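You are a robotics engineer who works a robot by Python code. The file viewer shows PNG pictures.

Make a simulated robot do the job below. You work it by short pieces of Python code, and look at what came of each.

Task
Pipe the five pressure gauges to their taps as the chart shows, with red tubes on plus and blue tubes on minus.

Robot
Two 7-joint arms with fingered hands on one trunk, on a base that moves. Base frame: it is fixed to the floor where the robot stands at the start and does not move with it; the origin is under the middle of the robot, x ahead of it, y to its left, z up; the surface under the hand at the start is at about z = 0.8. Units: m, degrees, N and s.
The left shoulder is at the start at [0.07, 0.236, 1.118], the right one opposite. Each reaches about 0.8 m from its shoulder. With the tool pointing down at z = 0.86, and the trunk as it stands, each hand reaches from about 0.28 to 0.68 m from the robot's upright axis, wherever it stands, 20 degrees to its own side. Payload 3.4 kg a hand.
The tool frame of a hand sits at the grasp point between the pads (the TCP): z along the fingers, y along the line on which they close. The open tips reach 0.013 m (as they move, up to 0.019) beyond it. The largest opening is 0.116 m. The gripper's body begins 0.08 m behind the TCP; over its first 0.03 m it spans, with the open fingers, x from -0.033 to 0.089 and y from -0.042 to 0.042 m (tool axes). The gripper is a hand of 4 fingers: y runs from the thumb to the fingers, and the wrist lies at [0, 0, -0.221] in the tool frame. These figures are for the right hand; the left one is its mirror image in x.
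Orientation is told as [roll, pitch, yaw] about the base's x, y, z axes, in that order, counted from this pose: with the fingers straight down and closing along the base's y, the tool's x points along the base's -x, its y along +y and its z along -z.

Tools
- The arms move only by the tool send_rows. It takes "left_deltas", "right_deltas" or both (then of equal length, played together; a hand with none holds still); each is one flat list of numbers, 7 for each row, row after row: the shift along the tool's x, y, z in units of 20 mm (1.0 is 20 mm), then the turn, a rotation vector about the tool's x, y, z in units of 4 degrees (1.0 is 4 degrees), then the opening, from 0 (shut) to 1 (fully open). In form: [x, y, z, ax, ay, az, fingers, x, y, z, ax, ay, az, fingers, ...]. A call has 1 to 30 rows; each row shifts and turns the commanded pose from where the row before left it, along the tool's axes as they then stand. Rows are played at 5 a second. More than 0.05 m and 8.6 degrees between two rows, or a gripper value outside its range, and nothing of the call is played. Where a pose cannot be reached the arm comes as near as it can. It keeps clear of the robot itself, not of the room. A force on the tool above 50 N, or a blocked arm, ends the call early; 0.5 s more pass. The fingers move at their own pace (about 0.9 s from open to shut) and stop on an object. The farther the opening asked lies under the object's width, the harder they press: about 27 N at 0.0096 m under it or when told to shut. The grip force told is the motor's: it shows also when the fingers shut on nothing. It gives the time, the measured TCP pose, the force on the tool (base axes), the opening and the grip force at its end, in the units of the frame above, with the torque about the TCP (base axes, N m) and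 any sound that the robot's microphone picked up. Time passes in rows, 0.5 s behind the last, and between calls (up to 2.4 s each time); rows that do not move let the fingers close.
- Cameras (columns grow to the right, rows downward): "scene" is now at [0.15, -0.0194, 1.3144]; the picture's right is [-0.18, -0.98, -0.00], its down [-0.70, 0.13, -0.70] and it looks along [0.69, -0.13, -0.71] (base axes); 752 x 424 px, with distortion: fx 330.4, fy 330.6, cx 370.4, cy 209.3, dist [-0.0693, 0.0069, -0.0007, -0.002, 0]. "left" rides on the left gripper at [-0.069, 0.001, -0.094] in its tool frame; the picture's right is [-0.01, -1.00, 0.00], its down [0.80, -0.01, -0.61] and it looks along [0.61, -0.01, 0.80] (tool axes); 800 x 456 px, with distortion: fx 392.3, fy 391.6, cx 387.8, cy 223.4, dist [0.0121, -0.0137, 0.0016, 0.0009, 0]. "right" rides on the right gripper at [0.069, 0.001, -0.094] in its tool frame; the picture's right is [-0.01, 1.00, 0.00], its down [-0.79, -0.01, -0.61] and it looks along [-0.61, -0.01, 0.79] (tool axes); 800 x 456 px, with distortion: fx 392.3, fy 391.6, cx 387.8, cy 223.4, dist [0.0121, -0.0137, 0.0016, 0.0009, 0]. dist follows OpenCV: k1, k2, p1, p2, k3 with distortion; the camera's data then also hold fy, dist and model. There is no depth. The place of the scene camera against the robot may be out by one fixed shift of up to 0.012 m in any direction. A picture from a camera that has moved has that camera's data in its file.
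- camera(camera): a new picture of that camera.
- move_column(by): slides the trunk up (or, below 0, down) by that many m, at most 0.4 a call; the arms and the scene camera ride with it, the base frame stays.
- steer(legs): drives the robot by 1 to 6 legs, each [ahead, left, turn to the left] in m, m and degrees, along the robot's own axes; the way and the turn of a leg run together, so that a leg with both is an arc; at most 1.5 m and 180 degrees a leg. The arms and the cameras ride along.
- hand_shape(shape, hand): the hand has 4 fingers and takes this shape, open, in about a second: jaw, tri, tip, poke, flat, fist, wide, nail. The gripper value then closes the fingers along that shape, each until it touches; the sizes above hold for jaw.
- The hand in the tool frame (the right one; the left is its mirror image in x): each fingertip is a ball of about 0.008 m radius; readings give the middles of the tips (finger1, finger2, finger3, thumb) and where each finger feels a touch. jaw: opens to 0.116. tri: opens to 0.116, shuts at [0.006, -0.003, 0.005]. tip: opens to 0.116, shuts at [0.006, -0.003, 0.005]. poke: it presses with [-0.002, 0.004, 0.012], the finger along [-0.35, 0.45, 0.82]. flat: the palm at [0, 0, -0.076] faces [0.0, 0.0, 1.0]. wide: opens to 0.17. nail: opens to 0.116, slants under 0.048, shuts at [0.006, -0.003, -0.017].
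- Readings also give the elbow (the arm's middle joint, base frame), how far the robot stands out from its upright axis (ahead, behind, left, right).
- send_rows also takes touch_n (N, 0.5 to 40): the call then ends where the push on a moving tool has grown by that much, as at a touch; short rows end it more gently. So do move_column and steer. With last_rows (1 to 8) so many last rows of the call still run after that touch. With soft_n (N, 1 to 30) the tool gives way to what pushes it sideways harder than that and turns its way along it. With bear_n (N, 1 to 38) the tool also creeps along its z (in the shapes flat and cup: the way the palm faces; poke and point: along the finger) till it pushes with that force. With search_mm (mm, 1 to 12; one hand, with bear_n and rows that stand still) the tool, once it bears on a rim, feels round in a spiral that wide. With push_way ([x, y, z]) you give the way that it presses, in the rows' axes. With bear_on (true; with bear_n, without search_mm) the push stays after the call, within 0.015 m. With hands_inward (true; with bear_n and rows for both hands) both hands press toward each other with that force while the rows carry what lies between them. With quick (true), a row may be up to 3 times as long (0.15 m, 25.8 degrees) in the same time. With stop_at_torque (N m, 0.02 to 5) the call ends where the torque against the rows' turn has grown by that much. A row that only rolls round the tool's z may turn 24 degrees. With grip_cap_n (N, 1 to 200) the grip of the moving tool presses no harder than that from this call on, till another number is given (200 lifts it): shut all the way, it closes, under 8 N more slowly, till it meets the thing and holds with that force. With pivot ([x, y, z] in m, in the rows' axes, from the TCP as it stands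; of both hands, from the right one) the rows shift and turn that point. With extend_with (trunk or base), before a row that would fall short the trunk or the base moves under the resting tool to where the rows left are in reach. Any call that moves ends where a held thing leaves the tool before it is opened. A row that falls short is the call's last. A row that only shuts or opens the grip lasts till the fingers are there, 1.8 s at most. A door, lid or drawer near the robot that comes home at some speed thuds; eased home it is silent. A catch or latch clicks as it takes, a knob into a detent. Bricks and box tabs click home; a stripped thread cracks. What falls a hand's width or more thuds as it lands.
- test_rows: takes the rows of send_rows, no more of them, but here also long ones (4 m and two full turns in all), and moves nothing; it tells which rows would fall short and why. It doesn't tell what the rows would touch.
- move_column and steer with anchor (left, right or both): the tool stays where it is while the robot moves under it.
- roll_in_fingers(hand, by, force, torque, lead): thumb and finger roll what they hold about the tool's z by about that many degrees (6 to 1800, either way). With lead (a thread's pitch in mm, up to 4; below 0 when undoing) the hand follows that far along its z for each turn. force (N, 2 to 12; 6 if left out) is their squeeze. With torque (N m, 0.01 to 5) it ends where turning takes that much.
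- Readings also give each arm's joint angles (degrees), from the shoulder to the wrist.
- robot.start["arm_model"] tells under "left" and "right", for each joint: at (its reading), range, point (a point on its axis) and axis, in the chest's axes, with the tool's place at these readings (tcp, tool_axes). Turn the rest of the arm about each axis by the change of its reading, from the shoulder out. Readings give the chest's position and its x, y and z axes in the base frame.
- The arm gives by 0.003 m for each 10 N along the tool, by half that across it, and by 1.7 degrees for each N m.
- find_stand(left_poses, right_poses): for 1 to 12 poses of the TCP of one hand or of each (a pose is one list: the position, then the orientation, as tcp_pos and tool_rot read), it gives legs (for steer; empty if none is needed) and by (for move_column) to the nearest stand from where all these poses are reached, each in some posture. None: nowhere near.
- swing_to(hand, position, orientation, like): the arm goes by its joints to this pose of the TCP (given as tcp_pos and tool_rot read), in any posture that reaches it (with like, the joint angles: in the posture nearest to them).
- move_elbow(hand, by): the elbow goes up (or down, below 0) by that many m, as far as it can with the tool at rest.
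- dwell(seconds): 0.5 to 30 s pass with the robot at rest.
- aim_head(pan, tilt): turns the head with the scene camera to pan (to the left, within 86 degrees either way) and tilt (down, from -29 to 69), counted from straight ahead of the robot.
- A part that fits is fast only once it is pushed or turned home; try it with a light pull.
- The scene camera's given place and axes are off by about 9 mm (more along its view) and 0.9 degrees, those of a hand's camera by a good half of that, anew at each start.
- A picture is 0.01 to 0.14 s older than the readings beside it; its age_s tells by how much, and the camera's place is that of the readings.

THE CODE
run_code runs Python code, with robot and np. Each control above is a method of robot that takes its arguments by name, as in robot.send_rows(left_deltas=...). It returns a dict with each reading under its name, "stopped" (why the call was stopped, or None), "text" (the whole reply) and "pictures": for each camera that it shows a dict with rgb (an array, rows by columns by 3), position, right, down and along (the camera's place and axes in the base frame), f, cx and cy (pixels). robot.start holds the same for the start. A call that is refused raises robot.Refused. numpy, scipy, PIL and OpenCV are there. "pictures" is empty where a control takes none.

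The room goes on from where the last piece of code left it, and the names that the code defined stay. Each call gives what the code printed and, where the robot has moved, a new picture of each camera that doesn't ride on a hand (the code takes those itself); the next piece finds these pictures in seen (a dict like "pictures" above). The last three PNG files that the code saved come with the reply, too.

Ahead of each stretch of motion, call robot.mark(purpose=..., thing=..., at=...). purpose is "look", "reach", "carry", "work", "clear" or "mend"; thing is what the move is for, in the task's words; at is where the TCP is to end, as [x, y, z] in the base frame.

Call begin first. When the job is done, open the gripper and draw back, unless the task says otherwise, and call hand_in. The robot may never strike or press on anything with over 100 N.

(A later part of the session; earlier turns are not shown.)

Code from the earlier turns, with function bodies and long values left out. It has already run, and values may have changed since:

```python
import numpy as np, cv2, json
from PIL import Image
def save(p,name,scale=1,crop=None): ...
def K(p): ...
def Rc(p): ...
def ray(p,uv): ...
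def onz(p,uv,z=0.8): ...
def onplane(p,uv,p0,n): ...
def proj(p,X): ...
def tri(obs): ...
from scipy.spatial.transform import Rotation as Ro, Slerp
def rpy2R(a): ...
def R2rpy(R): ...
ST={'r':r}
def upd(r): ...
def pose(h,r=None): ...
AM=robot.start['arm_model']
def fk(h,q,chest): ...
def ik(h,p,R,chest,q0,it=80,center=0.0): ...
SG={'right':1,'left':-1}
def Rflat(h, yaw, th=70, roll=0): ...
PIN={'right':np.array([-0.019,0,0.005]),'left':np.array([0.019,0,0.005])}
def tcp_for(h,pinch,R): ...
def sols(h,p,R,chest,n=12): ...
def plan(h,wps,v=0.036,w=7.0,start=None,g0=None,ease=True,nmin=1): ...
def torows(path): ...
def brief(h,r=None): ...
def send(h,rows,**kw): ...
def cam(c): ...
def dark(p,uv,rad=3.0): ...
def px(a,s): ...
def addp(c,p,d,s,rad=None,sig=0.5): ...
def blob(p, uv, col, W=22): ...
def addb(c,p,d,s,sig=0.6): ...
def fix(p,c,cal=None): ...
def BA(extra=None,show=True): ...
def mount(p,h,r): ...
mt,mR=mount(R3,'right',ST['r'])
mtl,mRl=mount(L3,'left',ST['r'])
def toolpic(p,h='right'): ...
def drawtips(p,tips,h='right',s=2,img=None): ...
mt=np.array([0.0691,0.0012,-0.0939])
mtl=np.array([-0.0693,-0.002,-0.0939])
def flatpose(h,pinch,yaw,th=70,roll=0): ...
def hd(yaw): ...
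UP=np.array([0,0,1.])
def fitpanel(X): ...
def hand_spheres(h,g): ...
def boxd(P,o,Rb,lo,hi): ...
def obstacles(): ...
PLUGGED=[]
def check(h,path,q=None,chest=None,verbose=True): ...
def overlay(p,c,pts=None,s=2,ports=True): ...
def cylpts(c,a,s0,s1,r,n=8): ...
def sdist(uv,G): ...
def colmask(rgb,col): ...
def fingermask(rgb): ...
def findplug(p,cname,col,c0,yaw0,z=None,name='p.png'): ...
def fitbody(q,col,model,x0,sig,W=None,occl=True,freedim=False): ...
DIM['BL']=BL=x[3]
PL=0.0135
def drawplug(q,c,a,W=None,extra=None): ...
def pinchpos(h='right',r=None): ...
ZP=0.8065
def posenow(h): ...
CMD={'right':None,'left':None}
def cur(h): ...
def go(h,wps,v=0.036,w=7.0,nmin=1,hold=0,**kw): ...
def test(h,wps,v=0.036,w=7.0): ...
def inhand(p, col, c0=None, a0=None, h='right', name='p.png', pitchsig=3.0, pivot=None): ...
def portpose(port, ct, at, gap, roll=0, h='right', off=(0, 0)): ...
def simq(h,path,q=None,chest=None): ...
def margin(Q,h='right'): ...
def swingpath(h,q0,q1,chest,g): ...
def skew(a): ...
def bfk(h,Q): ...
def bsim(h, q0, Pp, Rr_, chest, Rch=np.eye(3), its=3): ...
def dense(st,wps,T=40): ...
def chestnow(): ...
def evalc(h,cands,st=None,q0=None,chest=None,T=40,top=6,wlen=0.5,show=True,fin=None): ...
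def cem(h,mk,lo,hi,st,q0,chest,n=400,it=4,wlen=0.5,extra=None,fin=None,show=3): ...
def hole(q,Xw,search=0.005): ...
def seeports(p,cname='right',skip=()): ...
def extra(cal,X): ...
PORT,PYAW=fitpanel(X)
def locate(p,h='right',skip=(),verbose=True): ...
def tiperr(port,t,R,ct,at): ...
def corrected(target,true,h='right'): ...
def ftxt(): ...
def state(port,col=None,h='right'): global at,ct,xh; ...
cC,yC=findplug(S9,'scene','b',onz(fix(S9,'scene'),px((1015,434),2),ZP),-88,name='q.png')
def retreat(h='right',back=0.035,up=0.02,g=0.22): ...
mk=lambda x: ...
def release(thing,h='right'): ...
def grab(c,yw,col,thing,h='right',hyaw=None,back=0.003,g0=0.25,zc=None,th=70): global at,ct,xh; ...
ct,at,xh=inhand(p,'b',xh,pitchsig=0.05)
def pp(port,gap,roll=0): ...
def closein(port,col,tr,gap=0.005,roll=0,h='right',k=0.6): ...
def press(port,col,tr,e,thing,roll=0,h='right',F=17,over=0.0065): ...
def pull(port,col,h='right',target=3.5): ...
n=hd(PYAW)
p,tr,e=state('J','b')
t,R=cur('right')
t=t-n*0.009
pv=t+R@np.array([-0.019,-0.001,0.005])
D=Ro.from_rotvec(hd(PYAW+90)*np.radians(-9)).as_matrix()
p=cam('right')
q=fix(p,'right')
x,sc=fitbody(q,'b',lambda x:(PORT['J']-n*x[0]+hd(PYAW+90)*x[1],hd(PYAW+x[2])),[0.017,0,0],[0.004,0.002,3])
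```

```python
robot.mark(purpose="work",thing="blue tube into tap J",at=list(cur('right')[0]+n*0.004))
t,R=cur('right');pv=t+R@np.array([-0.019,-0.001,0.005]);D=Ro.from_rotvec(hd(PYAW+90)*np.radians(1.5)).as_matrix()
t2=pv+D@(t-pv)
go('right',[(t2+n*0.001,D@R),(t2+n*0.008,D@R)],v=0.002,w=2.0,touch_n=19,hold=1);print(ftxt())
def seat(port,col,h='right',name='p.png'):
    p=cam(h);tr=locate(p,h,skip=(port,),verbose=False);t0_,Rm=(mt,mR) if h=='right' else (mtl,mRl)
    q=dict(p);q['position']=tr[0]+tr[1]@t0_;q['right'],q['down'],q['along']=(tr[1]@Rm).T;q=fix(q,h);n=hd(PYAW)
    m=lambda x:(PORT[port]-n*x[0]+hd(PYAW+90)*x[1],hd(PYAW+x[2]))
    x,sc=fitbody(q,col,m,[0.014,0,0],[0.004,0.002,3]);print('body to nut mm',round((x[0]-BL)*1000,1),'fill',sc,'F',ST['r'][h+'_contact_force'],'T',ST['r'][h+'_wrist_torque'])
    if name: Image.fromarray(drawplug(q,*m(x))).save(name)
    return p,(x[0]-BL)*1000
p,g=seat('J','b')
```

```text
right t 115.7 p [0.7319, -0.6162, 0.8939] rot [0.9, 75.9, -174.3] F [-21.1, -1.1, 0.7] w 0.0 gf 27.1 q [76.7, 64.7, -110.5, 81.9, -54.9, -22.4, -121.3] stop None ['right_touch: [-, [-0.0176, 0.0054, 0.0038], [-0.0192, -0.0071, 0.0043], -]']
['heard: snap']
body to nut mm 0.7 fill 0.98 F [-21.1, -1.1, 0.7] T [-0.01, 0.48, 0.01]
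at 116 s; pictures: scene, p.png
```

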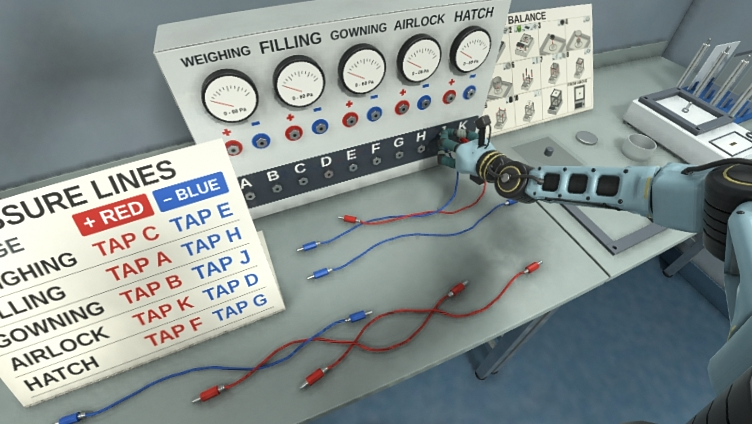

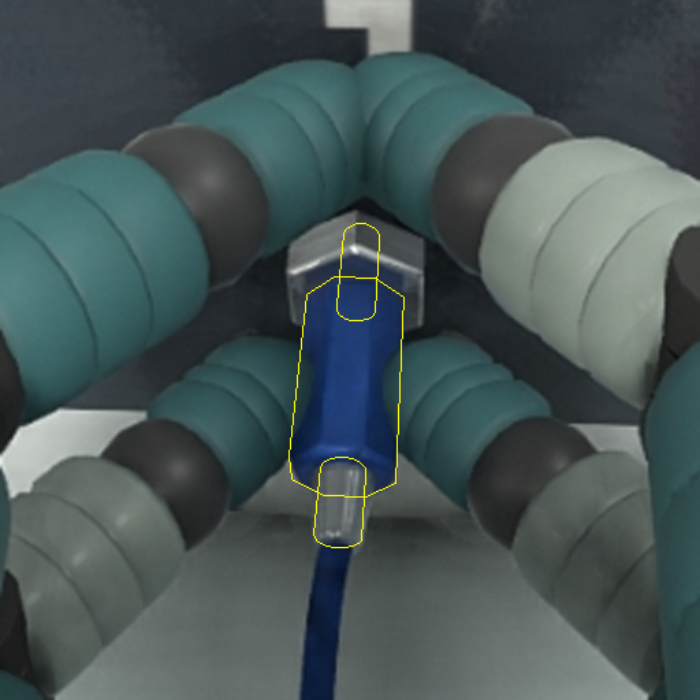

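```python
def pull(port,col,h='right',target=3.5):
    n=hd(PYAW);F=-np.array(ST['r'][h+'_contact_force'])@n;t,R=cur(h)
    d=(F+target)*0.00048+(0.0003 if CMD[h] is not None else -F*0.0004)
    go(h,[(t-n*d,R)],v=0.0045,hold=2);print(ftxt());return seat(port,col,h)
p,g=pull('J','b')
TH=75
def Rflat(h,yaw,th=None,roll=0):
    th=TH if th is None else th
    y=np.radians(yaw);t=np.radians(th)
    a=np.array([np.cos(y),np.sin(y),0]);u=np.array([0,0,1.])
    z=a*np.sin(t)-u*np.cos(t);x=SG[h]*(a*np.cos(t)+u*np.sin(t))
    return Ro.from_rotvec(a*np.radians(roll)).as_matrix()@np.stack([x,np.cross(z,x),z],1)
def flatpose(h,pinch,yaw,th=None,roll=0):
    R=Rflat(h,yaw,th,roll);return tcp_for(h,pinch,R),R
def inhand(p,col,c0=None,a0=None,h='right',name='p.png',pitchsig=0.05):
    q=fix(toolpic(p,h),h);Rf=Rflat(h,0);A0=Rf.T@[1,0,0];L0=Rf.T@[0,1,0];U0=Rf.T@UP
    pv=PIN[h]
    def model(x):
        yw_,pt=np.radians(x[2:4]);a=(A0*np.cos(yw_)+L0*np.sin(yw_))*np.cos(pt)+U0*np.sin(pt)
        return pv+L0*x[1]+U0*x[4]+a*x[0],a
    x,sc=fitbody(q,col,model,[0.0055,0,0,0,-0.001] if c0 is None else c0,[0.004,0.003,8,pitchsig,0.00002])
    c,a=model(x)
    if name: Image.fromarray(drawplug(q,c,a)).save(name)
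    print('in hand: along,lat,yaw,pitch,up',x,'fill',sc);return c,a,x
def portpose(port,ct,at,gap,roll=0,h='right',off=(0,0)):
    n=hd(PYAW);R=Rflat(h,PYAW,None,roll);a=R@at;ax=np.cross(a,n);s=np.linalg.norm(ax)
    if s>1e-9: R=Ro.from_rotvec(ax/s*np.arcsin(s)).as_matrix()@R
    tip=PORT[port]-n*gap+hd(PYAW+90)*off[0]+UP*off[1]
    return tip-R@(ct+at*(BL+PL)),R
def retreat(h='right',back=0.035,up=0.02,g=0.22):
    t,R=cur(h);n=hd(PYAW);upv=R@(Rflat(h,0).T@UP)
    return [(t+n*0.0003,R,g),(t-n*0.008+upv*0.008,R,g),(t-n*back+upv*up,R,0.26)]
def release(thing,h='right'):
    t,R=cur(h);robot.mark(purpose="clear",thing=thing,at=list(t-hd(PYAW)*0.035+UP*0.02))
    go(h,[(t,R,0.22)],hold=1)
def grab(c,yw,col,thing,h='right',hyaw=None,back=0.0055,g0=0.25,zc=None,gc=0.03):
    global ct,at,xh
    fixed=hyaw is not None;hyaw=yw if hyaw is None else hyaw;zc=ZP if zc is None else zc
    g=np.array(c)-back*hd(yw);g[2]=zc+0.0015
    robot.mark(purpose="reach",thing=thing,at=list(flatpose(h,g,hyaw)[0]))
    go(h,[flatpose(h,g+0.026*UP-0.006*hd(hyaw),hyaw)+(g0,),flatpose(h,g+0.006*UP,hyaw)+(g0,)],v=0.02)
    p=cam(h);c,yw=findplug(p,h,col,c,yw,z=zc,name=None)
    if not fixed and 2.5<abs(yw-hyaw)<15: hyaw=yw
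    g=np.array(c)-back*hd(yw);g[2]=zc+0.0015;tr=posenow(h)
    a=corrected(flatpose(h,g+0.0015*UP,hyaw),tr,h);b=corrected(flatpose(h,g-0.004*UP,hyaw),tr,h)
    r=go(h,[a,b],v=0.0025,w=4,touch_n=2.5);print('pinch at',pinchpos(h),'want',g)
    t,R=cur(h)
    go(h,[(t+UP*(0.0013 if r['stopped'] else 0.003),R,g0),(t+UP*(0.0013 if r['stopped'] else 0.003),R,gc)],nmin=2,hold=2)
    p=cam(h);ct,at,xh=inhand(p,col,[0.0055,0,0,0.3,-0.0012],h=h);print('pinch z',pinchpos(h)[2],ST['r'][h+'_fingertips'])
    return p
```

```text
right t 117.0 p [0.7304, -0.6164, 0.893] rot [1.4, 76.6, -174.0] F [0.2, -2.3, 0.5] w 0.0 gf 27.2 q [76.4, 66.0, -110.4, 83.8, -55.1, -24.0, -121.9] stop None ['right_touch: [-, [-0.0176, 0.0063, 0.0048], [-0.0191, -0.0077, 0.0058], -]']
[]
body to nut mm 0.7 fill 0.99 F [0.2, -2.3, 0.5] T [-0.07, 0.08, -0.01]
at 117 s; pictures: scene, p.png
```

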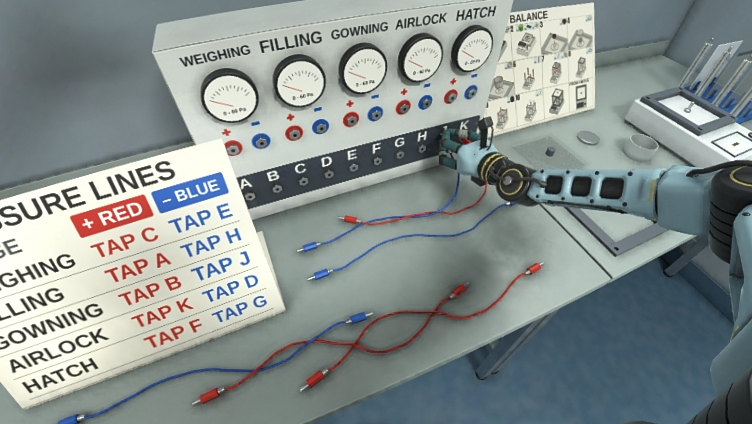

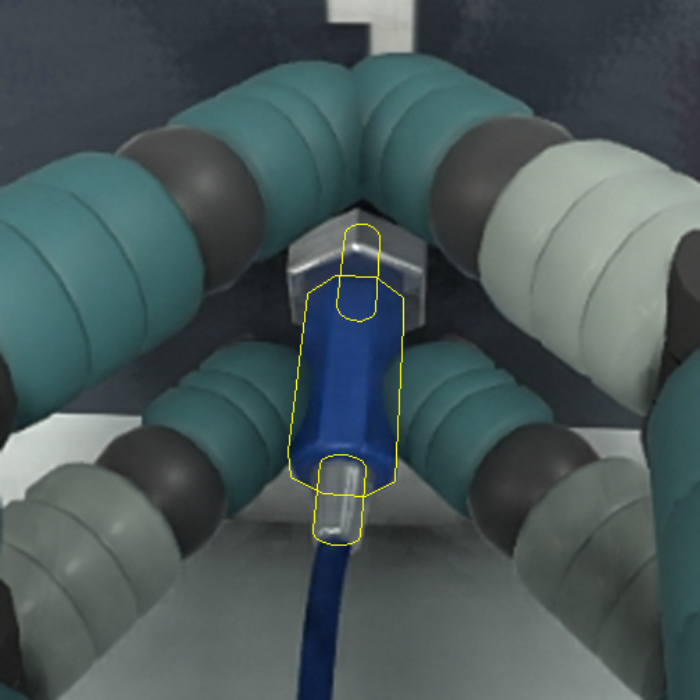

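```python
def pull(port,col,h='right',target=3.5):
    n=hd(PYAW);F=-np.array(ST['r'][h+'_contact_force'])@n;t,R=cur(h)
    d=(F+target)*0.00056+(0.0003 if CMD[h] is not None else -F*0.0004)
    go(h,[(t-n*d,R)],v=0.0045,hold=2);print(ftxt());return seat(port,col,h)
p,g=pull('J','b')
if g<1.5 and ST['r']['right_contact_force'][0]>1.5:
    PLUGGED.append('J');release("blue tube in tap J")
    pre=flatpose('right',cC-0.03*hd(-88)+0.05*UP,-88)
    wp=retreat(up=0.03)[1:]+[flatpose('right',[0.635,-0.665,0.92],-35),pre]
    o,Q,EL=evalc('right',[(wp,[0])])
    if test('right',wp):
        robot.mark(purpose="reach",thing="blue tube for tap H, right plug",at=list(pre[0]))
        go('right',wp);p=cam('right');save(p,'r.png',1.5);c,yw=findplug(p,'right','b',cC,-88)
```

```text
right t 117.7 p [0.7301, -0.6163, 0.893] rot [1.6, 76.8, -173.8] F [3.4, -2.0, 1.4] w 0.0 gf 27.2 q [76.3, 66.1, -110.3, 84.0, -55.3, -24.2, -121.9] stop None ['right_touch: [-, [-0.0181, 0.0055, 0.0052], [-0.0188, -0.0075, 0.0044], -]']
[]
body to nut mm 0.5 fill 0.99 F [3.4, -2.0, 1.4] T [-0.03, 0.01, -0.05]
right t 119.0 p [0.7293, -0.6154, 0.8937] rot [1.3, 76.7, -173.9] F [-0.3, 0.8, -0.5] w 0.0261 gf 0.0 q [76.2, 66.2, -110.3, 84.3, -55.4, -24.4, -121.9] stop None []
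0 -5.8 marg 3.0 err 0.0 spd 17.0 len 15.0 [0] qf [  72.   42. -104.   76.   25. -112. -141.] [ 0.35 -0.61  1.08]
clear {'panel': (0.011, 0, 0), 'plugK': (0.007, 0, 15), 'plugJ': (0.005, 0, 21)} ikerr 0.0002 q [  72.   42. -105.   76.   25. -112. -140.]
16 ['every row is in reach']
right t 123.4 p [0.581, -0.6855, 0.8724] rot [-0.9, 75.3, 90.7] F [-0.8, 0.4, -0.6] w 0.0303 gf 0.0 q [69.9, 41.5, -101.2, 75.3, 22.0, -112.6, -141.1] stop None []
plug [ 0.582  -0.7178  0.8065] -86.1 fill 0.97
at 123 s; pictures: scene, r.png, p.png
```

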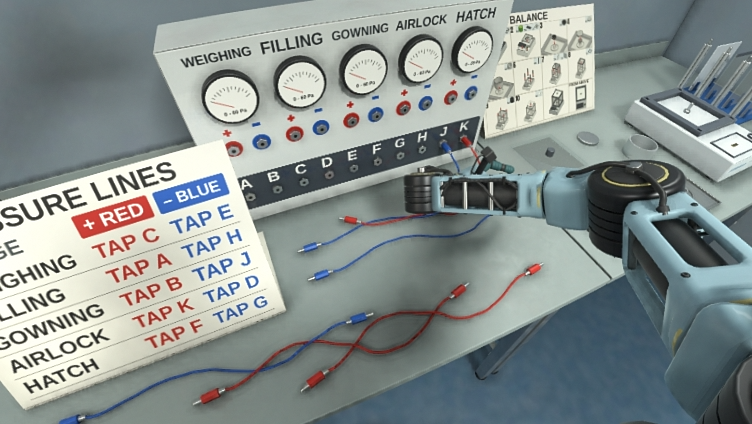

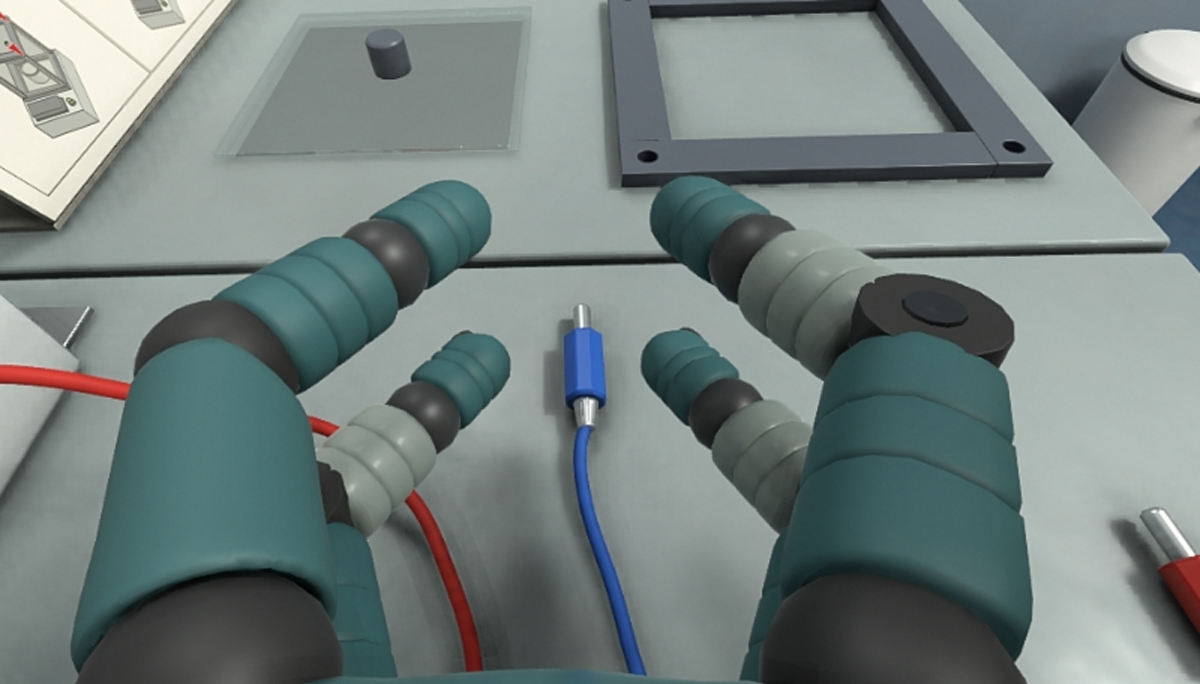

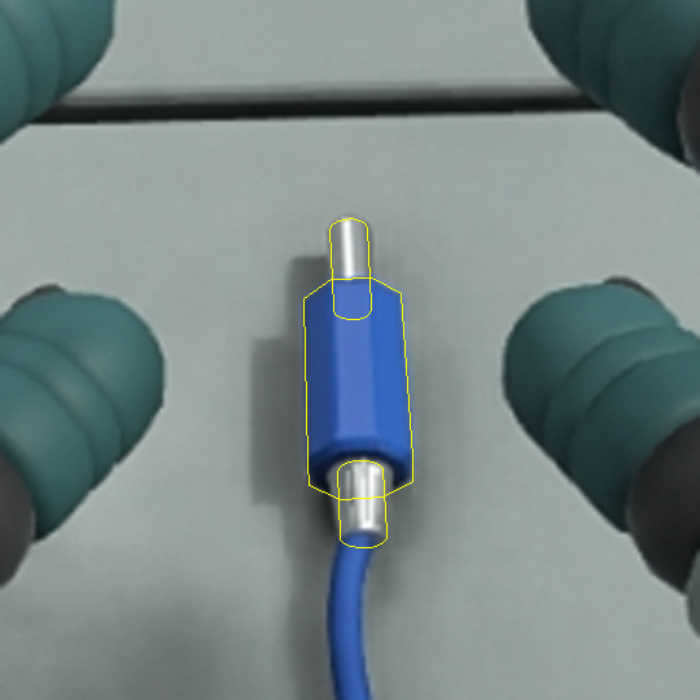

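```python
p=grab(c,yw,'b',"blue tube for tap H, right plug");save(p,'r.png',1.5)
```

```text
right t 124.6 p [0.5841, -0.7128, 0.8319] rot [-0.9, 75.0, 92.6] F [0.0, -1.1, -0.4] w 0.0288 gf 0.0 q [65.7, 40.8, -102.4, 68.2, 20.2, -104.0, -139.5] stop None []
plug [ 0.5821 -0.7167  0.8065] -86.2 fill 0.95
right t 126.3 p [0.5818, -0.7107, 0.8256] rot [-0.7, 74.9, 93.4] F [1.7, -0.1, 2.0] w 0.0288 gf 0.1 q [66.9, 41.1, -105.1, 69.7, 21.9, -103.8, -137.9] stop stopped in row 5 (right hand): the force on the tool changed by as much as was asked; the commanded pose now lies on the row's line, as far along as the tool got ['right_touch: [-, [-0.0251, 0.0222, 0.0058], [-0.0263, -0.0216, 0.0063], -]', "stopped in row 5 (right hand): the force on the tool changed by as much as was asked; the commanded pose now lies on the row's line, as far along as the tool got"]
pinch at [ 0.5819 -0.7106  0.806 ] want [ 0.5817 -0.7112  0.808 ]
right t 128.5 p [0.5792, -0.7103, 0.8269] rot [-0.7, 74.9, 93.2] F [-0.6, -0.1, -0.2] w 0.003 gf 0.1 q [66.9, 41.2, -105.1, 70.0, 21.9, -104.1, -137.9] stop None ['right_touch: [-, [-0.019, 0.0073, 0.0063], [-0.0196, -0.008, 0.0064], -]']
in hand: along,lat,yaw,pitch,up [ 0.0078  0.0001  0.7186  0.2995 -0.0012] fill 0.96
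pinch z 0.8072535946777811 [[0.0185, 0.0084, 0.0055], [-0.0186, 0.0121, 0.0063], [-0.0192, -0.0127, 0.0059], [0.0195, -0.0104, 0.0058]]
at 129 s; pictures: scene, p.png, r.png
```

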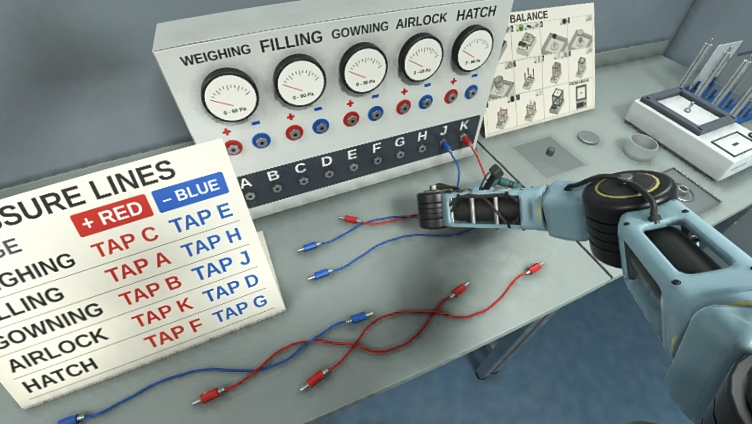

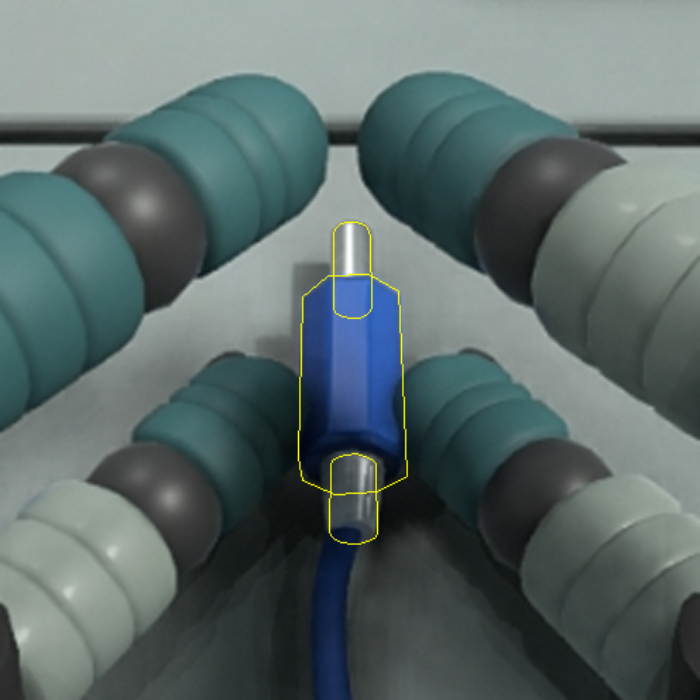

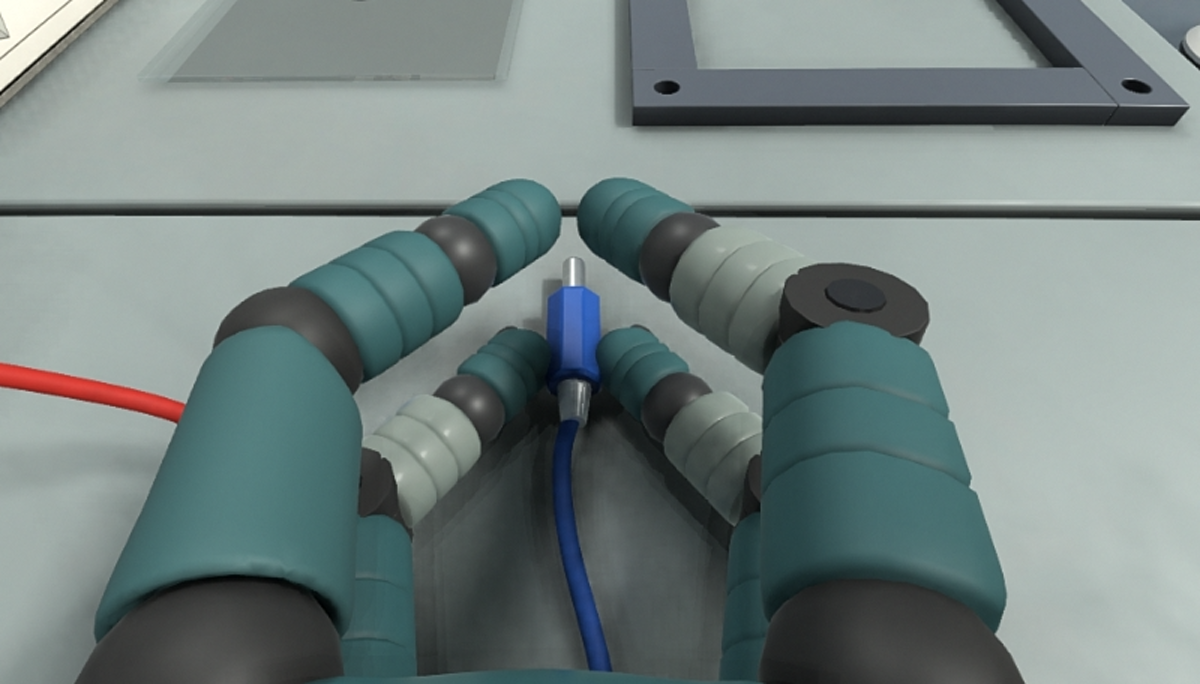

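```python
t,R=cur('right');go('right',[(t,R,0.0)],hold=1)
p=cam('right');ct,at,xh=inhand(p,'b',[0.007,0,0,0.3,-0.0017],name='q.png');print(ST['r']['right_fingertips'])
wp=[(t+UP*0.015,R),flatpose('right',[0.6,-0.69,0.865],-70),flatpose('right',[0.64,-0.61,0.895],-28),pp('H',0.03)]
o,Q,EL=evalc('right',[(wp+[pp('H',-0.0135)],[0])]);print(Q[0,::5].round(0))
if test('right',wp):
    robot.mark(purpose="carry",thing="blue tube to tap H",at=list(wp[-1][0]))
    go('right',wp)
    p,tr,e=state('H','b');Image.fromarray(overlay(p,'right',s=1.5)).save('r.png');print(ST['r']['right_fingertips'])
```

```text
right t 129.7 p [0.5793, -0.7104, 0.8269] rot [-0.8, 74.9, 93.3] F [0.2, -0.4, 0.3] w 0.0 gf 27.1 q [66.9, 41.2, -105.1, 70.0, 21.9, -104.1, -137.9] stop None ['right_touch: [-, [-0.0187, 0.0063, 0.0065], [-0.0189, -0.0069, 0.0065], -]']
in hand: along,lat,yaw,pitch,up [ 0.008   0.0003 -0.0492  0.3004 -0.0017] fill 0.96
[[0.0194, 0.0065, 0.0063], [-0.0195, 0.0113, 0.0058], [-0.0183, -0.0118, 0.0057], [0.0187, -0.0032, 0.0052]]
0 12.1 marg 10.0 err 0.0 spd 11.0 len 14.0 [0] qf [  82.   62. -117.   93.  -32.  -33. -141.] [ 0.28 -0.68  1.12]
[[  68.   42. -105.   72.   22. -105. -139.]
 [  74.   50. -108.   88.   16. -103. -143.]
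 [  77.   55. -111.   98.   10.  -98. -147.]
 [  80.   60. -113.  106.    3.  -91. -150.]
 [  82.   64. -115.  111.   -4.  -81. -153.]
 [  83.   68. -117.  113.  -11.  -68. -154.]
 [  83.   70. -119.  111.  -20.  -55. -152.]
 [  83.   70. -119.  104.  -32.  -38. -145.]]
clear {'table': (0.002, 0, 14)} ikerr 0.0001 q [  83.   70. -118.  103.  -34.  -36. -143.]
15 ['every row is in reach']
right t 135.7 p [0.6809, -0.5611, 0.8935] rot [-0.5, 74.4, -178.2] F [-0.2, 0.4, 0.4] w 0.0 gf 27.4 q [80.9, 70.1, -116.5, 103.1, -33.5, -36.1, -144.1] stop None ['right_touch: [-, [-0.0196, 0.0052, 0.0056], [-0.0195, -0.007, 0.0059], -]']
in hand: along,lat,yaw,pitch,up [ 0.0082  0.0005 -0.4079  0.3134 -0.0017] fill 0.98
locate ['E', 'F', 'G'] shift mm [-1.3  0.2  0.3] rot [ 0.09  0.   -0.01] res px 0.35
gap,lat,up [31.8  1.2 -1.9] ang [-0.5 -0.1] F [-0.2, 0.4, 0.4] T [0.01, 0.01, -0.04]
[[0.0194, 0.0065, 0.0063], [-0.019, 0.0107, 0.0046], [-0.019, -0.0108, 0.0058], [0.0187, -0.0032, 0.0052]]
at 136 s; pictures: scene, q.png, p.png, r.png
```

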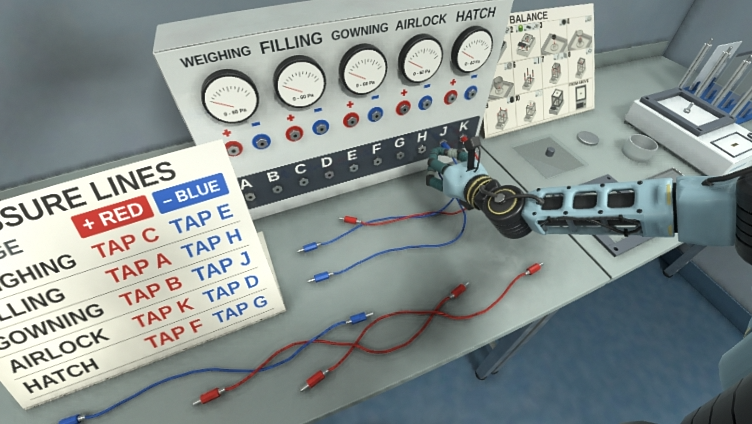

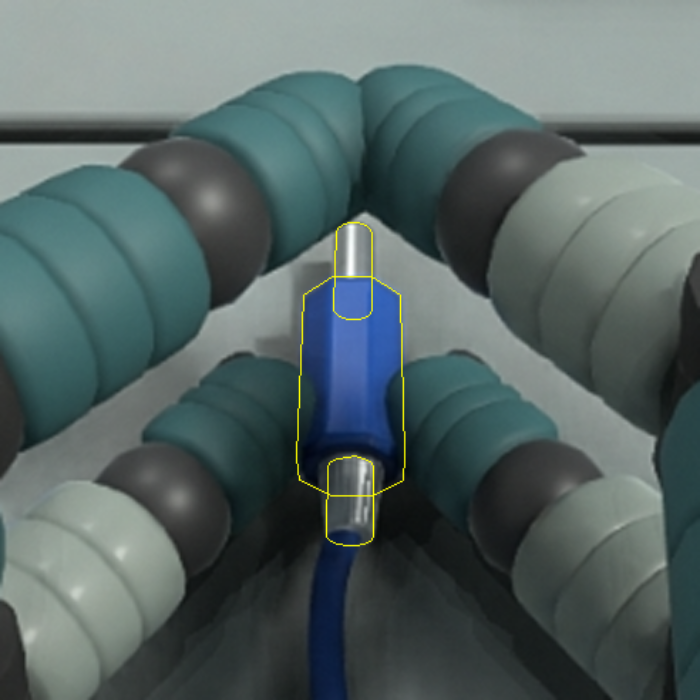

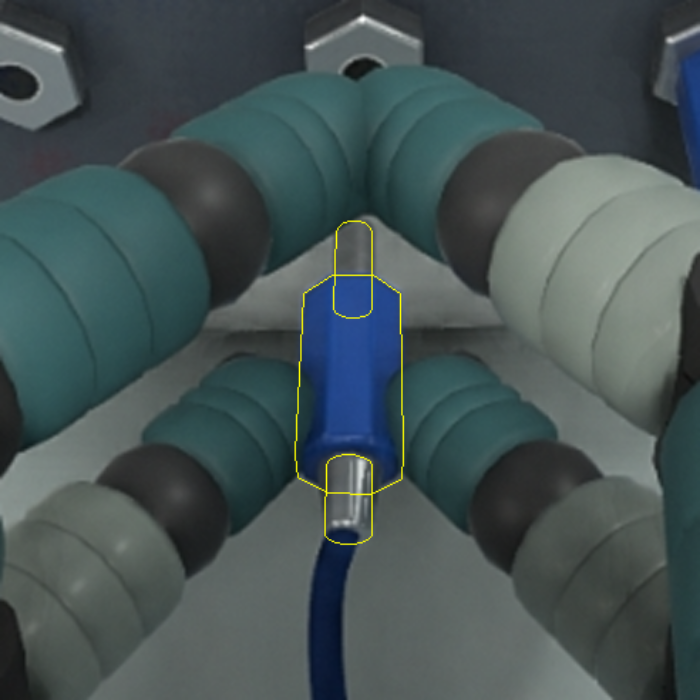

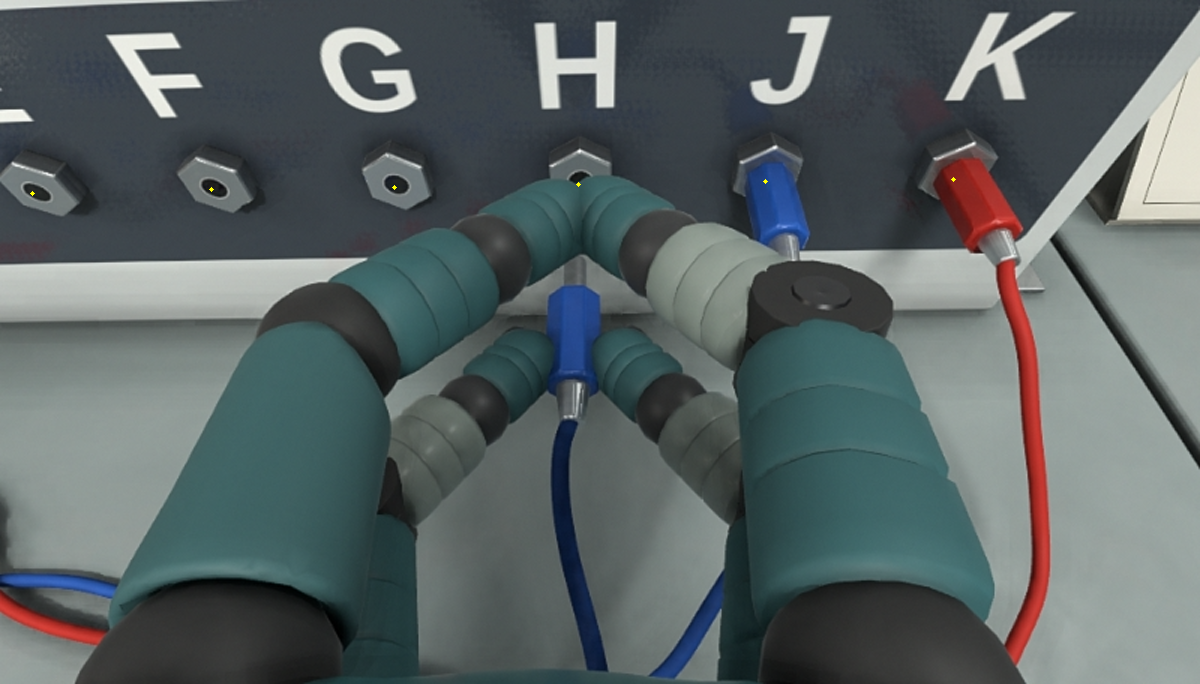

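```python
def plugin(port,col,thing,tr,roll=0,h='right',over=0.008):
    p,tr,e=closein(port,col,tr,roll=roll,h=h)
    if not(abs(e[1])<2.5 and abs(e[2])<2.5 and e[0]>1): print('NOT LINED UP');return False
    n=hd(PYAW);t,R=cur(h);lat=-(e[1]*hd(PYAW+90)+e[2]*UP)/1000;gap=e[0]/1000
    robot.mark(purpose="work",thing=thing,at=list(portpose(port,ct,at,-0.0133,roll,h)[0]))
    r=go(h,[(t+lat+n*max(0.0005,gap-0.003),R),(t+lat+n*(gap+0.0133+over),R)],v=0.0032,touch_n=24)
    snap=any('snap' in l for l in ftxt());print(ftxt())
    p,g=seat(port,col,h)
    if not snap or g>2: print('NOT SEATED');return False
    p,g=pull(port,col,h);F=np.array(ST['r'][h+'_contact_force'])@n
    if F<1.8 and g<2: p,g=pull(port,col,h);F=np.array(ST['r'][h+'_contact_force'])@n
    ok=F>1.5 and g<2
    if ok: PLUGGED.append(port)
    print('OK' if ok else 'CHECK',port);return ok
ok=plugin('H','b',"blue tube into tap H",tr)
```

```text
right t 139.6 p [0.706, -0.5622, 0.894] rot [-0.9, 74.4, -178.1] F [0.1, 0.7, 0.4] w 0.0 gf 27.0 q [81.0, 66.2, -115.2, 96.9, -32.9, -32.8, -142.7] stop None ['right_touch: [-, [-0.0184, 0.0056, 0.0065], [-0.0196, -0.0072, 0.0064], -]']
in hand: along,lat,yaw,pitch,up [ 0.0084  0.0005 -0.4447  0.3299 -0.0017] fill 0.98
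locate ['F', 'G'] shift mm [-1.3 -1.7 -0.3] rot [ 0.05  0.01 -0.02] res px 0.6
gap,lat,up [ 5.5 -1.1 -0.1] ang [ 0.1 -0.1] F [0.1, 0.7, 0.4] T [0.01, -0.02, -0.01]
right t 142.6 p [0.7263, -0.5617, 0.8948] rot [-0.5, 74.0, -177.8] F [-13.8, -1.3, 2.1] w 0.0 gf 27.1 q [80.9, 62.2, -114.5, 91.4, -31.1, -30.7, -142.5] stop None ['right_touch: [-, [-0.0188, 0.0062, 0.0049], [-0.0191, -0.0073, 0.0059], -]']
['heard: snap']
body to nut mm 0.2 fill 0.98 F [-13.8, -1.3, 2.1] T [0.0, 0.22, -0.01]
right t 146.2 p [0.7252, -0.5616, 0.8951] rot [-0.3, 74.5, -177.5] F [4.2, -0.8, 0.5] w 0.0 gf 26.6 q [80.5, 63.2, -114.2, 92.8, -32.4, -31.6, -142.2] stop None ['right_touch: [-, [-0.0187, 0.0064, 0.0057], [-0.0197, -0.0072, 0.0065], -]']
[]
body to nut mm 0.1 fill 0.98 F [4.2, -0.8, 0.5] T [-0.03, -0.09, -0.03]
OK H
at 147 s; pictures: scene, p.png
```

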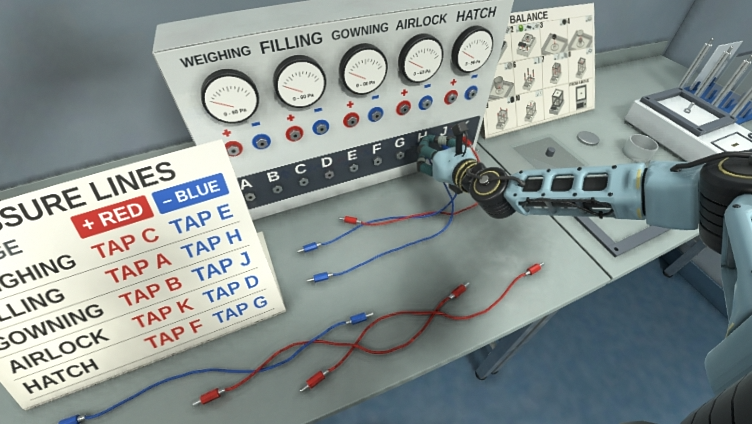

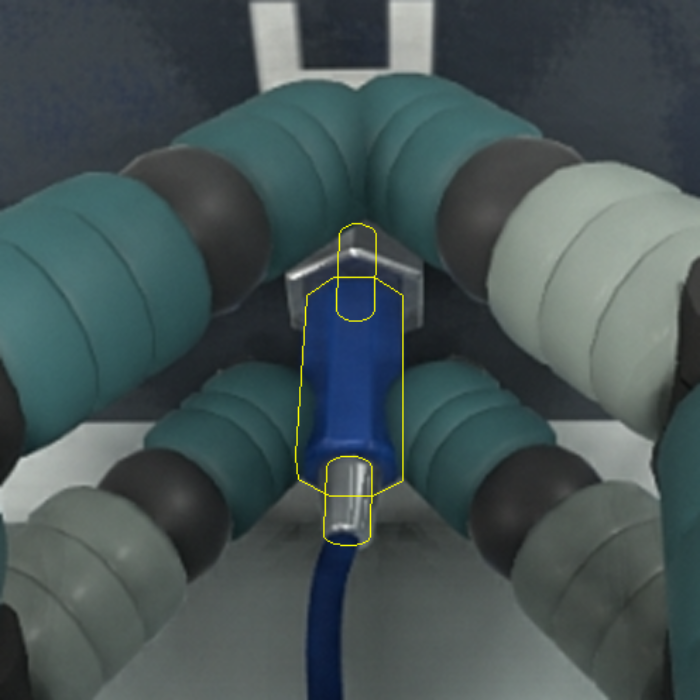

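```python
S=cam('scene')
def sfind(S,a,col,yaw,s=1,name=None): return findplug(S,'scene',col,onz(fix(S,'scene'),px(a,s),ZP),yaw,name=name)
cF,yF=sfind(S,(534,269),'r',-72);cE,yE=sfind(S,(459,291),'r',-60)
save(S,'s.png',4,(170,240,570,424))
def seqsim(h,legs,q0=None,chest=None,st=None):
    """legs: ('rows',wps) | ('ride',d) | ('anchor',d); prints joint margins"""
    q=np.array(ST['r'][h+'_joint angles']) if q0 is None else np.array(q0,float);c0,Rch=chestnow();chest=c0.copy() if chest is None else np.array(chest,float);st=st or cur(h)
    rg=np.array(AM[h]['range']);out=[]
    for kind,a in legs:
        if kind=='ride': chest=chest+a;st=(st[0]+np.array(a),st[1]);continue
        if kind=='anchor':
            if np.linalg.norm(a)<1e-6: continue
            Pp,Rr2,L=dense(st,[(st[0]-np.array(a),st[1])],12)
        else: Pp,Rr2,L=dense(st,a,max(8,int(dense(st,a,2)[2]*2)))
        Q,E,EL=bsim(h,q,Pp[None],Rr2[None],chest,Rch);Q=Q[0];q=Q[-1]
        M=np.minimum(Q-rg[:,0],rg[:,1]-Q);k=np.unravel_index(M.argmin(),M.shape)
        out.append((int(M.min()),'j%d'%(k[1]+1),round(float(E[0].max()),4),int(np.abs(np.diff(Q,axis=0)).max()*len(Q)/max(L,1)),[int(v) for v in q]))
        if kind=='anchor': chest=chest+a
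        else: st=(a[-1][0],a[-1][1])
    return out
def pickwps(c,yw,h='right'): return flatpose(h,c-0.03*hd(yw)+0.05*UP,yw),flatpose(h,c-0.005*hd(yw)+0.001*UP,yw)
pre,pk=pickwps(cF,yF);rt=retreat(back=0.05,up=0.03)[1:]
for d in ([0,0,0.12],[0,0,0.17],[-0.04,0,0.12],[-0.08,0,0.08],[-0.08,0.05,0.08],[0,0.08,0.15]):
    print(d)
    for o in seqsim('right',[('rows',rt),('anchor',np.array(d)),('rows',[flatpose('right',[0.55,-0.6,0.92],-40),pre,pk]),('rows',[flatpose('right',cF+0.06*UP,yF+5),flatpose('right',[0.57,-0.55,0.89],-30),pp('F',0.03),pp('F',-0.0133)])]): print('   ',o)
```

```text
plug [ 0.4212 -0.6442  0.8065] -81.7 fill 0.94
plug [ 0.4326 -0.487   0.8065] -73.9 fill 0.95
[0, 0, 0.12]
    (20, 'j7', 0.0, 9, [85, 74, -116, 108, -27, -33, -151])
    (23, 'j7', 0.0, 8, [68, 60, -117, 89, -49, -41, -126])
    (0, 'j6', 0.0507, 10, [41, 41, -103, 84, 11, -114, -116])
    (0, 'j6', 0.0228, 12, [69, 36, -123, 76, -33, -49, -129])
[0, 0, 0.17]
    (20, 'j7', 0.0, 9, [85, 74, -116, 108, -27, -33, -151])
    (24, 'j7', 0.0, 8, [61, 53, -117, 77, -54, -44, -117])
    (0, 'j6', 0.0179, 13, [33, 33, -95, 68, 5, -107, -118])
    (0, 'j6', 0.0, 14, [59, 30, -117, 62, -41, -46, -124])
[-0.04, 0, 0.12]
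    (20, 'j7', 0.0, 9, [85, 74, -116, 108, -27, -33, -151])
    (23, 'j7', 0.0, 10, [67, 54, -114, 79, -49, -36, -123])
    (0, 'j6', 0.03, 11, [43, 37, -100, 76, 11, -110, -121])
    (0, 'j6', 0.0052, 12, [66, 31, -118, 63, -35, -41, -128])
[-0.08, 0, 0.08]
    (20, 'j7', 0.0, 9, [85, 74, -116, 108, -27, -33, -151])
    (22, 'j7', 0.0, 12, [72, 52, -112, 75, -43, -29, -128])
    (0, 'j6', 0.0291, 11, [52, 37, -104, 78, 16, -111, -124])
    (0, 'j6', 0.0035, 14, [72, 29, -118, 59, -30, -35, -130])
[-0.08, 0.05, 0.08]
    (20, 'j7', 0.0, 9, [85, 74, -116, 108, -27, -33, -151])
    (23, 'j7', 0.0, 14, [70, 55, -109, 70, -57, -24, -115])
    (0, 'j6', 0.0, 15, [52, 43, -103, 78, 13, -105, -126])
    (5, 'j6', 0.0, 15, [69, 34, -112, 57, -40, -30, -125])
[0, 0.08, 0.15]
    (20, 'j7', 0.0, 9, [85, 74, -116, 108, -27, -33, -151])
    (24, 'j7', 0.0, 10, [63, 60, -116, 72, -69, -37, -102])
    (4, 'j6', 0.0, 13, [38, 45, -102, 74, 8, -100, -116])
    (9, 'j6', 0.0, 13, [61, 41, -117, 65, -51, -41, -116])
at 149 s; pictures: s.png
```

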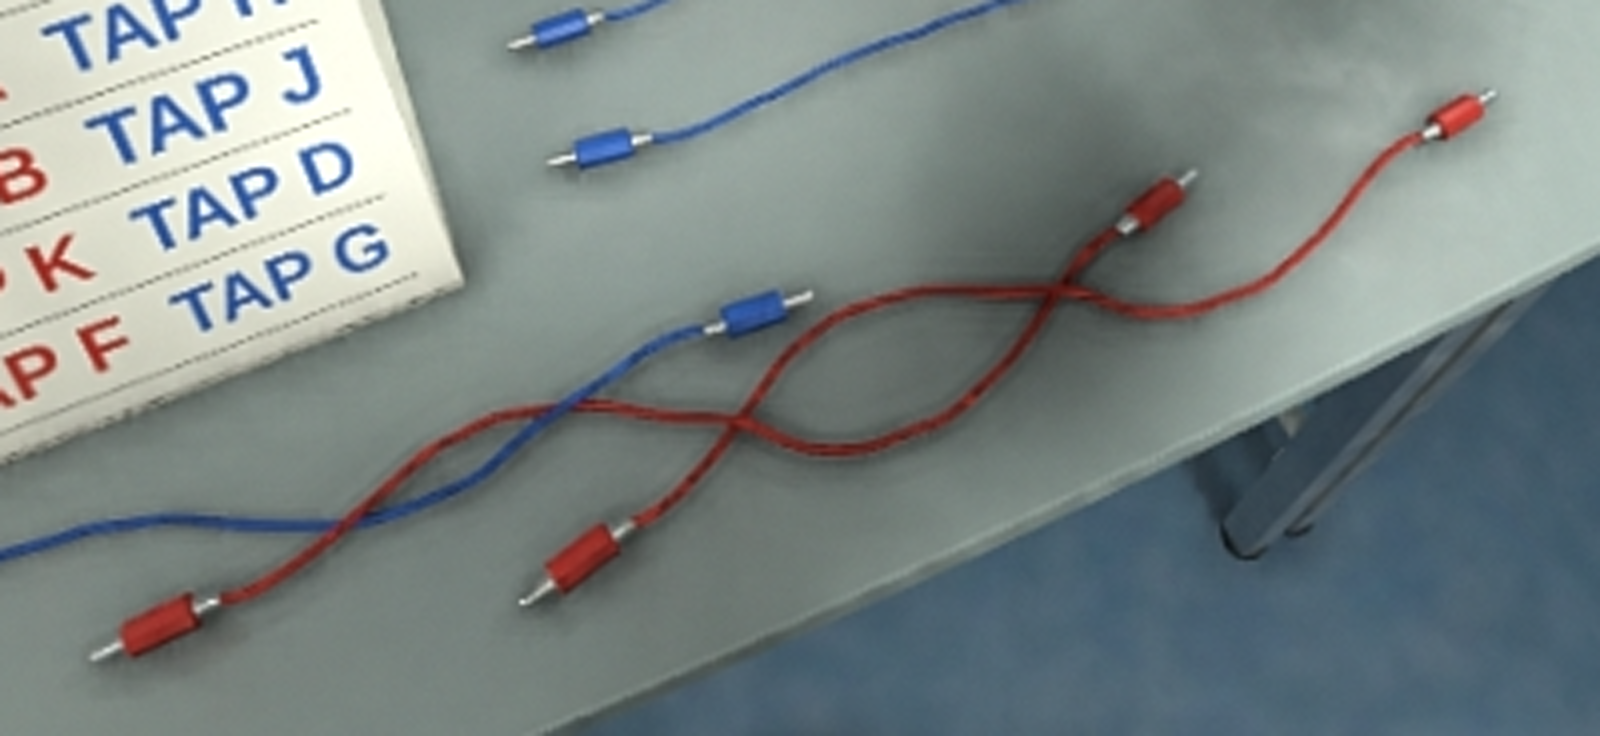

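```python
cD,yD=sfind(S,(358,318),'b',-90)
preD,pkD=pickwps(cD,yD)
res=[]
import itertools
for d in itertools.product([0.0,0.03,0.06],[0.14,0.18,0.22],[0.12,0.15,0.18]):
    d=np.array(d);st=rt[-1]
    o=seqsim('right',[('rows',rt),('anchor',d),('rows',[flatpose('right',[0.55,-0.6,0.92],-40),pre,pk]),('rows',[flatpose('right',cF+0.06*UP,yF+5),flatpose('right',[0.57,-0.55,0.89],-30),pp('F',0.03),pp('F',-0.0133)]),('rows',[pp('F',0.04),flatpose('right',[0.53,-0.38,0.91],-50),preD,pkD]),('rows',[flatpose('right',cD+0.06*UP,yD+5),flatpose('right',[0.55,-0.62,0.93],-40),pp('G',0.03),pp('G',-0.0133)])])
    res.append((min(a[0] for a in o),max(a[2] for a in o),d,o))
for r_ in sorted(res,key=lambda a:-a[0])[:4]:
    print(r_[:3])
    for a in r_[3]: print('    ',a)
```

```text
plug [ 0.4471 -0.3027  0.8065] -90.8 fill 0.93
(0, 0.132, array([0.  , 0.14, 0.12]))
     (20, 'j7', 0.0, 9, [85, 74, -116, 108, -27, -33, -151])
     (24, 'j7', 0.0, 13, [66, 65, -116, 68, -83, -33, -88])
     (10, 'j6', 0.0, 16, [45, 55, -108, 79, 10, -95, -117])
     (16, 'j6', 0.0, 11, [64, 50, -115, 67, -59, -35, -109])
     (0, 'j6', 0.132, 12, [32, 0, -77, 48, -4, -115, -127])
     (0, 'j6', 0.1266, 25, [33, 50, -61, 57, -106, -16, -92])
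(0, 0.0961, array([0.  , 0.14, 0.15]))
     (20, 'j7', 0.0, 9, [85, 74, -116, 108, -27, -33, -151])
     (25, 'j7', 0.0, 12, [62, 60, -118, 61, -83, -37, -83])
     (13, 'j6', 0.0, 15, [39, 49, -104, 70, 8, -91, -116])
     (19, 'j6', 0.0, 13, [59, 44, -116, 58, -63, -37, -103])
     (0, 'j6', 0.0961, 16, [30, -7, -69, 31, -14, -115, -127])
     (0, 'j6', 0.0819, 26, [35, 45, -65, 47, -116, -21, -81])
(0, 1.2246, array([0.  , 0.14, 0.18]))
     (20, 'j7', 0.0, 9, [85, 74, -116, 108, -27, -33, -151])
     (26, 'j7', 0.0, 15, [57, 53, -119, 51, -84, -40, -78])
     (16, 'j6', 0.0, 17, [34, 43, -100, 58, 6, -87, -116])
     (21, 'j6', 0.0, 15, [55, 38, -117, 47, -67, -38, -95])
     (0, 'j6', 0.0619, 28, [32, -18, -71, 7, -10, -102, -122])
     (0, 'j2', 1.2246, 73, [170, 55, -27, 2, 25, 115, 172])
(0, 0.1262, array([0.  , 0.18, 0.12]))
     (20, 'j7', 0.0, 9, [85, 74, -116, 108, -27, -33, -151])
     (25, 'j7', 0.0, 14, [65, 64, -118, 59, -94, -34, -73])
     (17, 'j6', 0.0, 18, [45, 57, -109, 75, 10, -88, -117])
     (23, 'j6', 0.0, 12, [62, 51, -115, 61, -69, -33, -98])
     (0, 'j6', 0.1262, 14, [38, 9, -89, 57, 10, -115, -121])
     (0, 'j6', 0.1114, 15, [72, 43, -145, 48, -67, -42, -74])
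at 149 s; pictures: none, as the robot has not moved
```

```python
def shift(d,anchor=None):
    kw={'anchor':anchor} if anchor else {}
    if abs(d[2])>1e-4 and d[2]>0: r=upd(robot.move_column(by=float(d[2]),**kw));print('column',r['stopped'])
    if np.hypot(d[0],d[1])>1e-4:
        yw=np.radians(ST['r']['robot x, y, heading'][2]);a=d[0]*np.cos(yw)+d[1]*np.sin(yw);b=-d[0]*np.sin(yw)+d[1]*np.cos(yw)
        r=upd(robot.steer(legs=[[float(a),float(b),0]],**kw));print('steer',r['stopped'])
    if d[2]<-1e-4: r=upd(robot.move_column(by=float(d[2]),**kw));print('column',r['stopped'])
    CMD['right']=CMD['left']=None;print('base',ST['r']['robot x, y, heading'],'chest',ST['r']['chest position']);brief('right')
release("blue tube in tap H")
go('right',retreat(back=0.05,up=0.03)[1:])
robot.mark(purpose="reach",thing="red tube for tap F, right plug",at=list(pre[0]))
shift([0,0.14,0.14],'right')
wp=[flatpose('right',[0.55,-0.6,0.92],-40),pre]
print(seqsim('right',[('rows',wp+[pk])]))
if test('right',wp):
    go('right',wp);p=cam('right');save(p,'r.png',1.5);c,yw=findplug(p,'right','r',cF,yF)
```

```text
right t 150.6 p [0.7247, -0.5615, 0.8955] rot [-0.4, 74.5, -177.7] F [-0.1, -0.1, 0.7] w 0.0267 gf 0.1 q [80.7, 63.2, -114.3, 92.8, -32.0, -31.5, -142.4] stop None []
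right t 151.6 p [0.6715, -0.5651, 0.924] rot [-0.4, 74.5, -177.7] F [0.7, -0.2, -0.1] w 0.0308 gf 0.0 q [84.8, 75.6, -115.8, 108.6, -28.1, -33.5, -151.1] stop None []
column None
steer None
base [0.0654, -0.0718, 0.0] chest [0.0711, -0.0748, 1.2954]
right t 157.6 p [0.6717, -0.5654, 0.9244] rot [-0.6, 74.4, -177.7] F [0.2, -0.2, -0.2] w 0.0308 gf 0.1 q [64.1, 62.4, -118.7, 64.1, -83.9, -36.4, -84.5] stop None []
[(12, 'j6', 0.0, 16, [42, 51, -106, 73, 10, -93, -116])]
clear {'plugH': (0.039, 0, 21)} ikerr 0.0001 q [  46.   59. -106.   90.    9. -103. -119.]
14 ['every row is in reach']
right t 161.0 p [0.415, -0.615, 0.8753] rot [0.9, 75.2, 99.2] F [-0.2, -0.4, 0.6] w 0.0311 gf 0.0 q [46.7, 59.1, -106.3, 90.8, 9.2, -103.4, -119.0] stop None []
plug [ 0.4223 -0.6452  0.8065] -81.6 fill 0.98
at 161 s; pictures: scene, r.png, p.png
```

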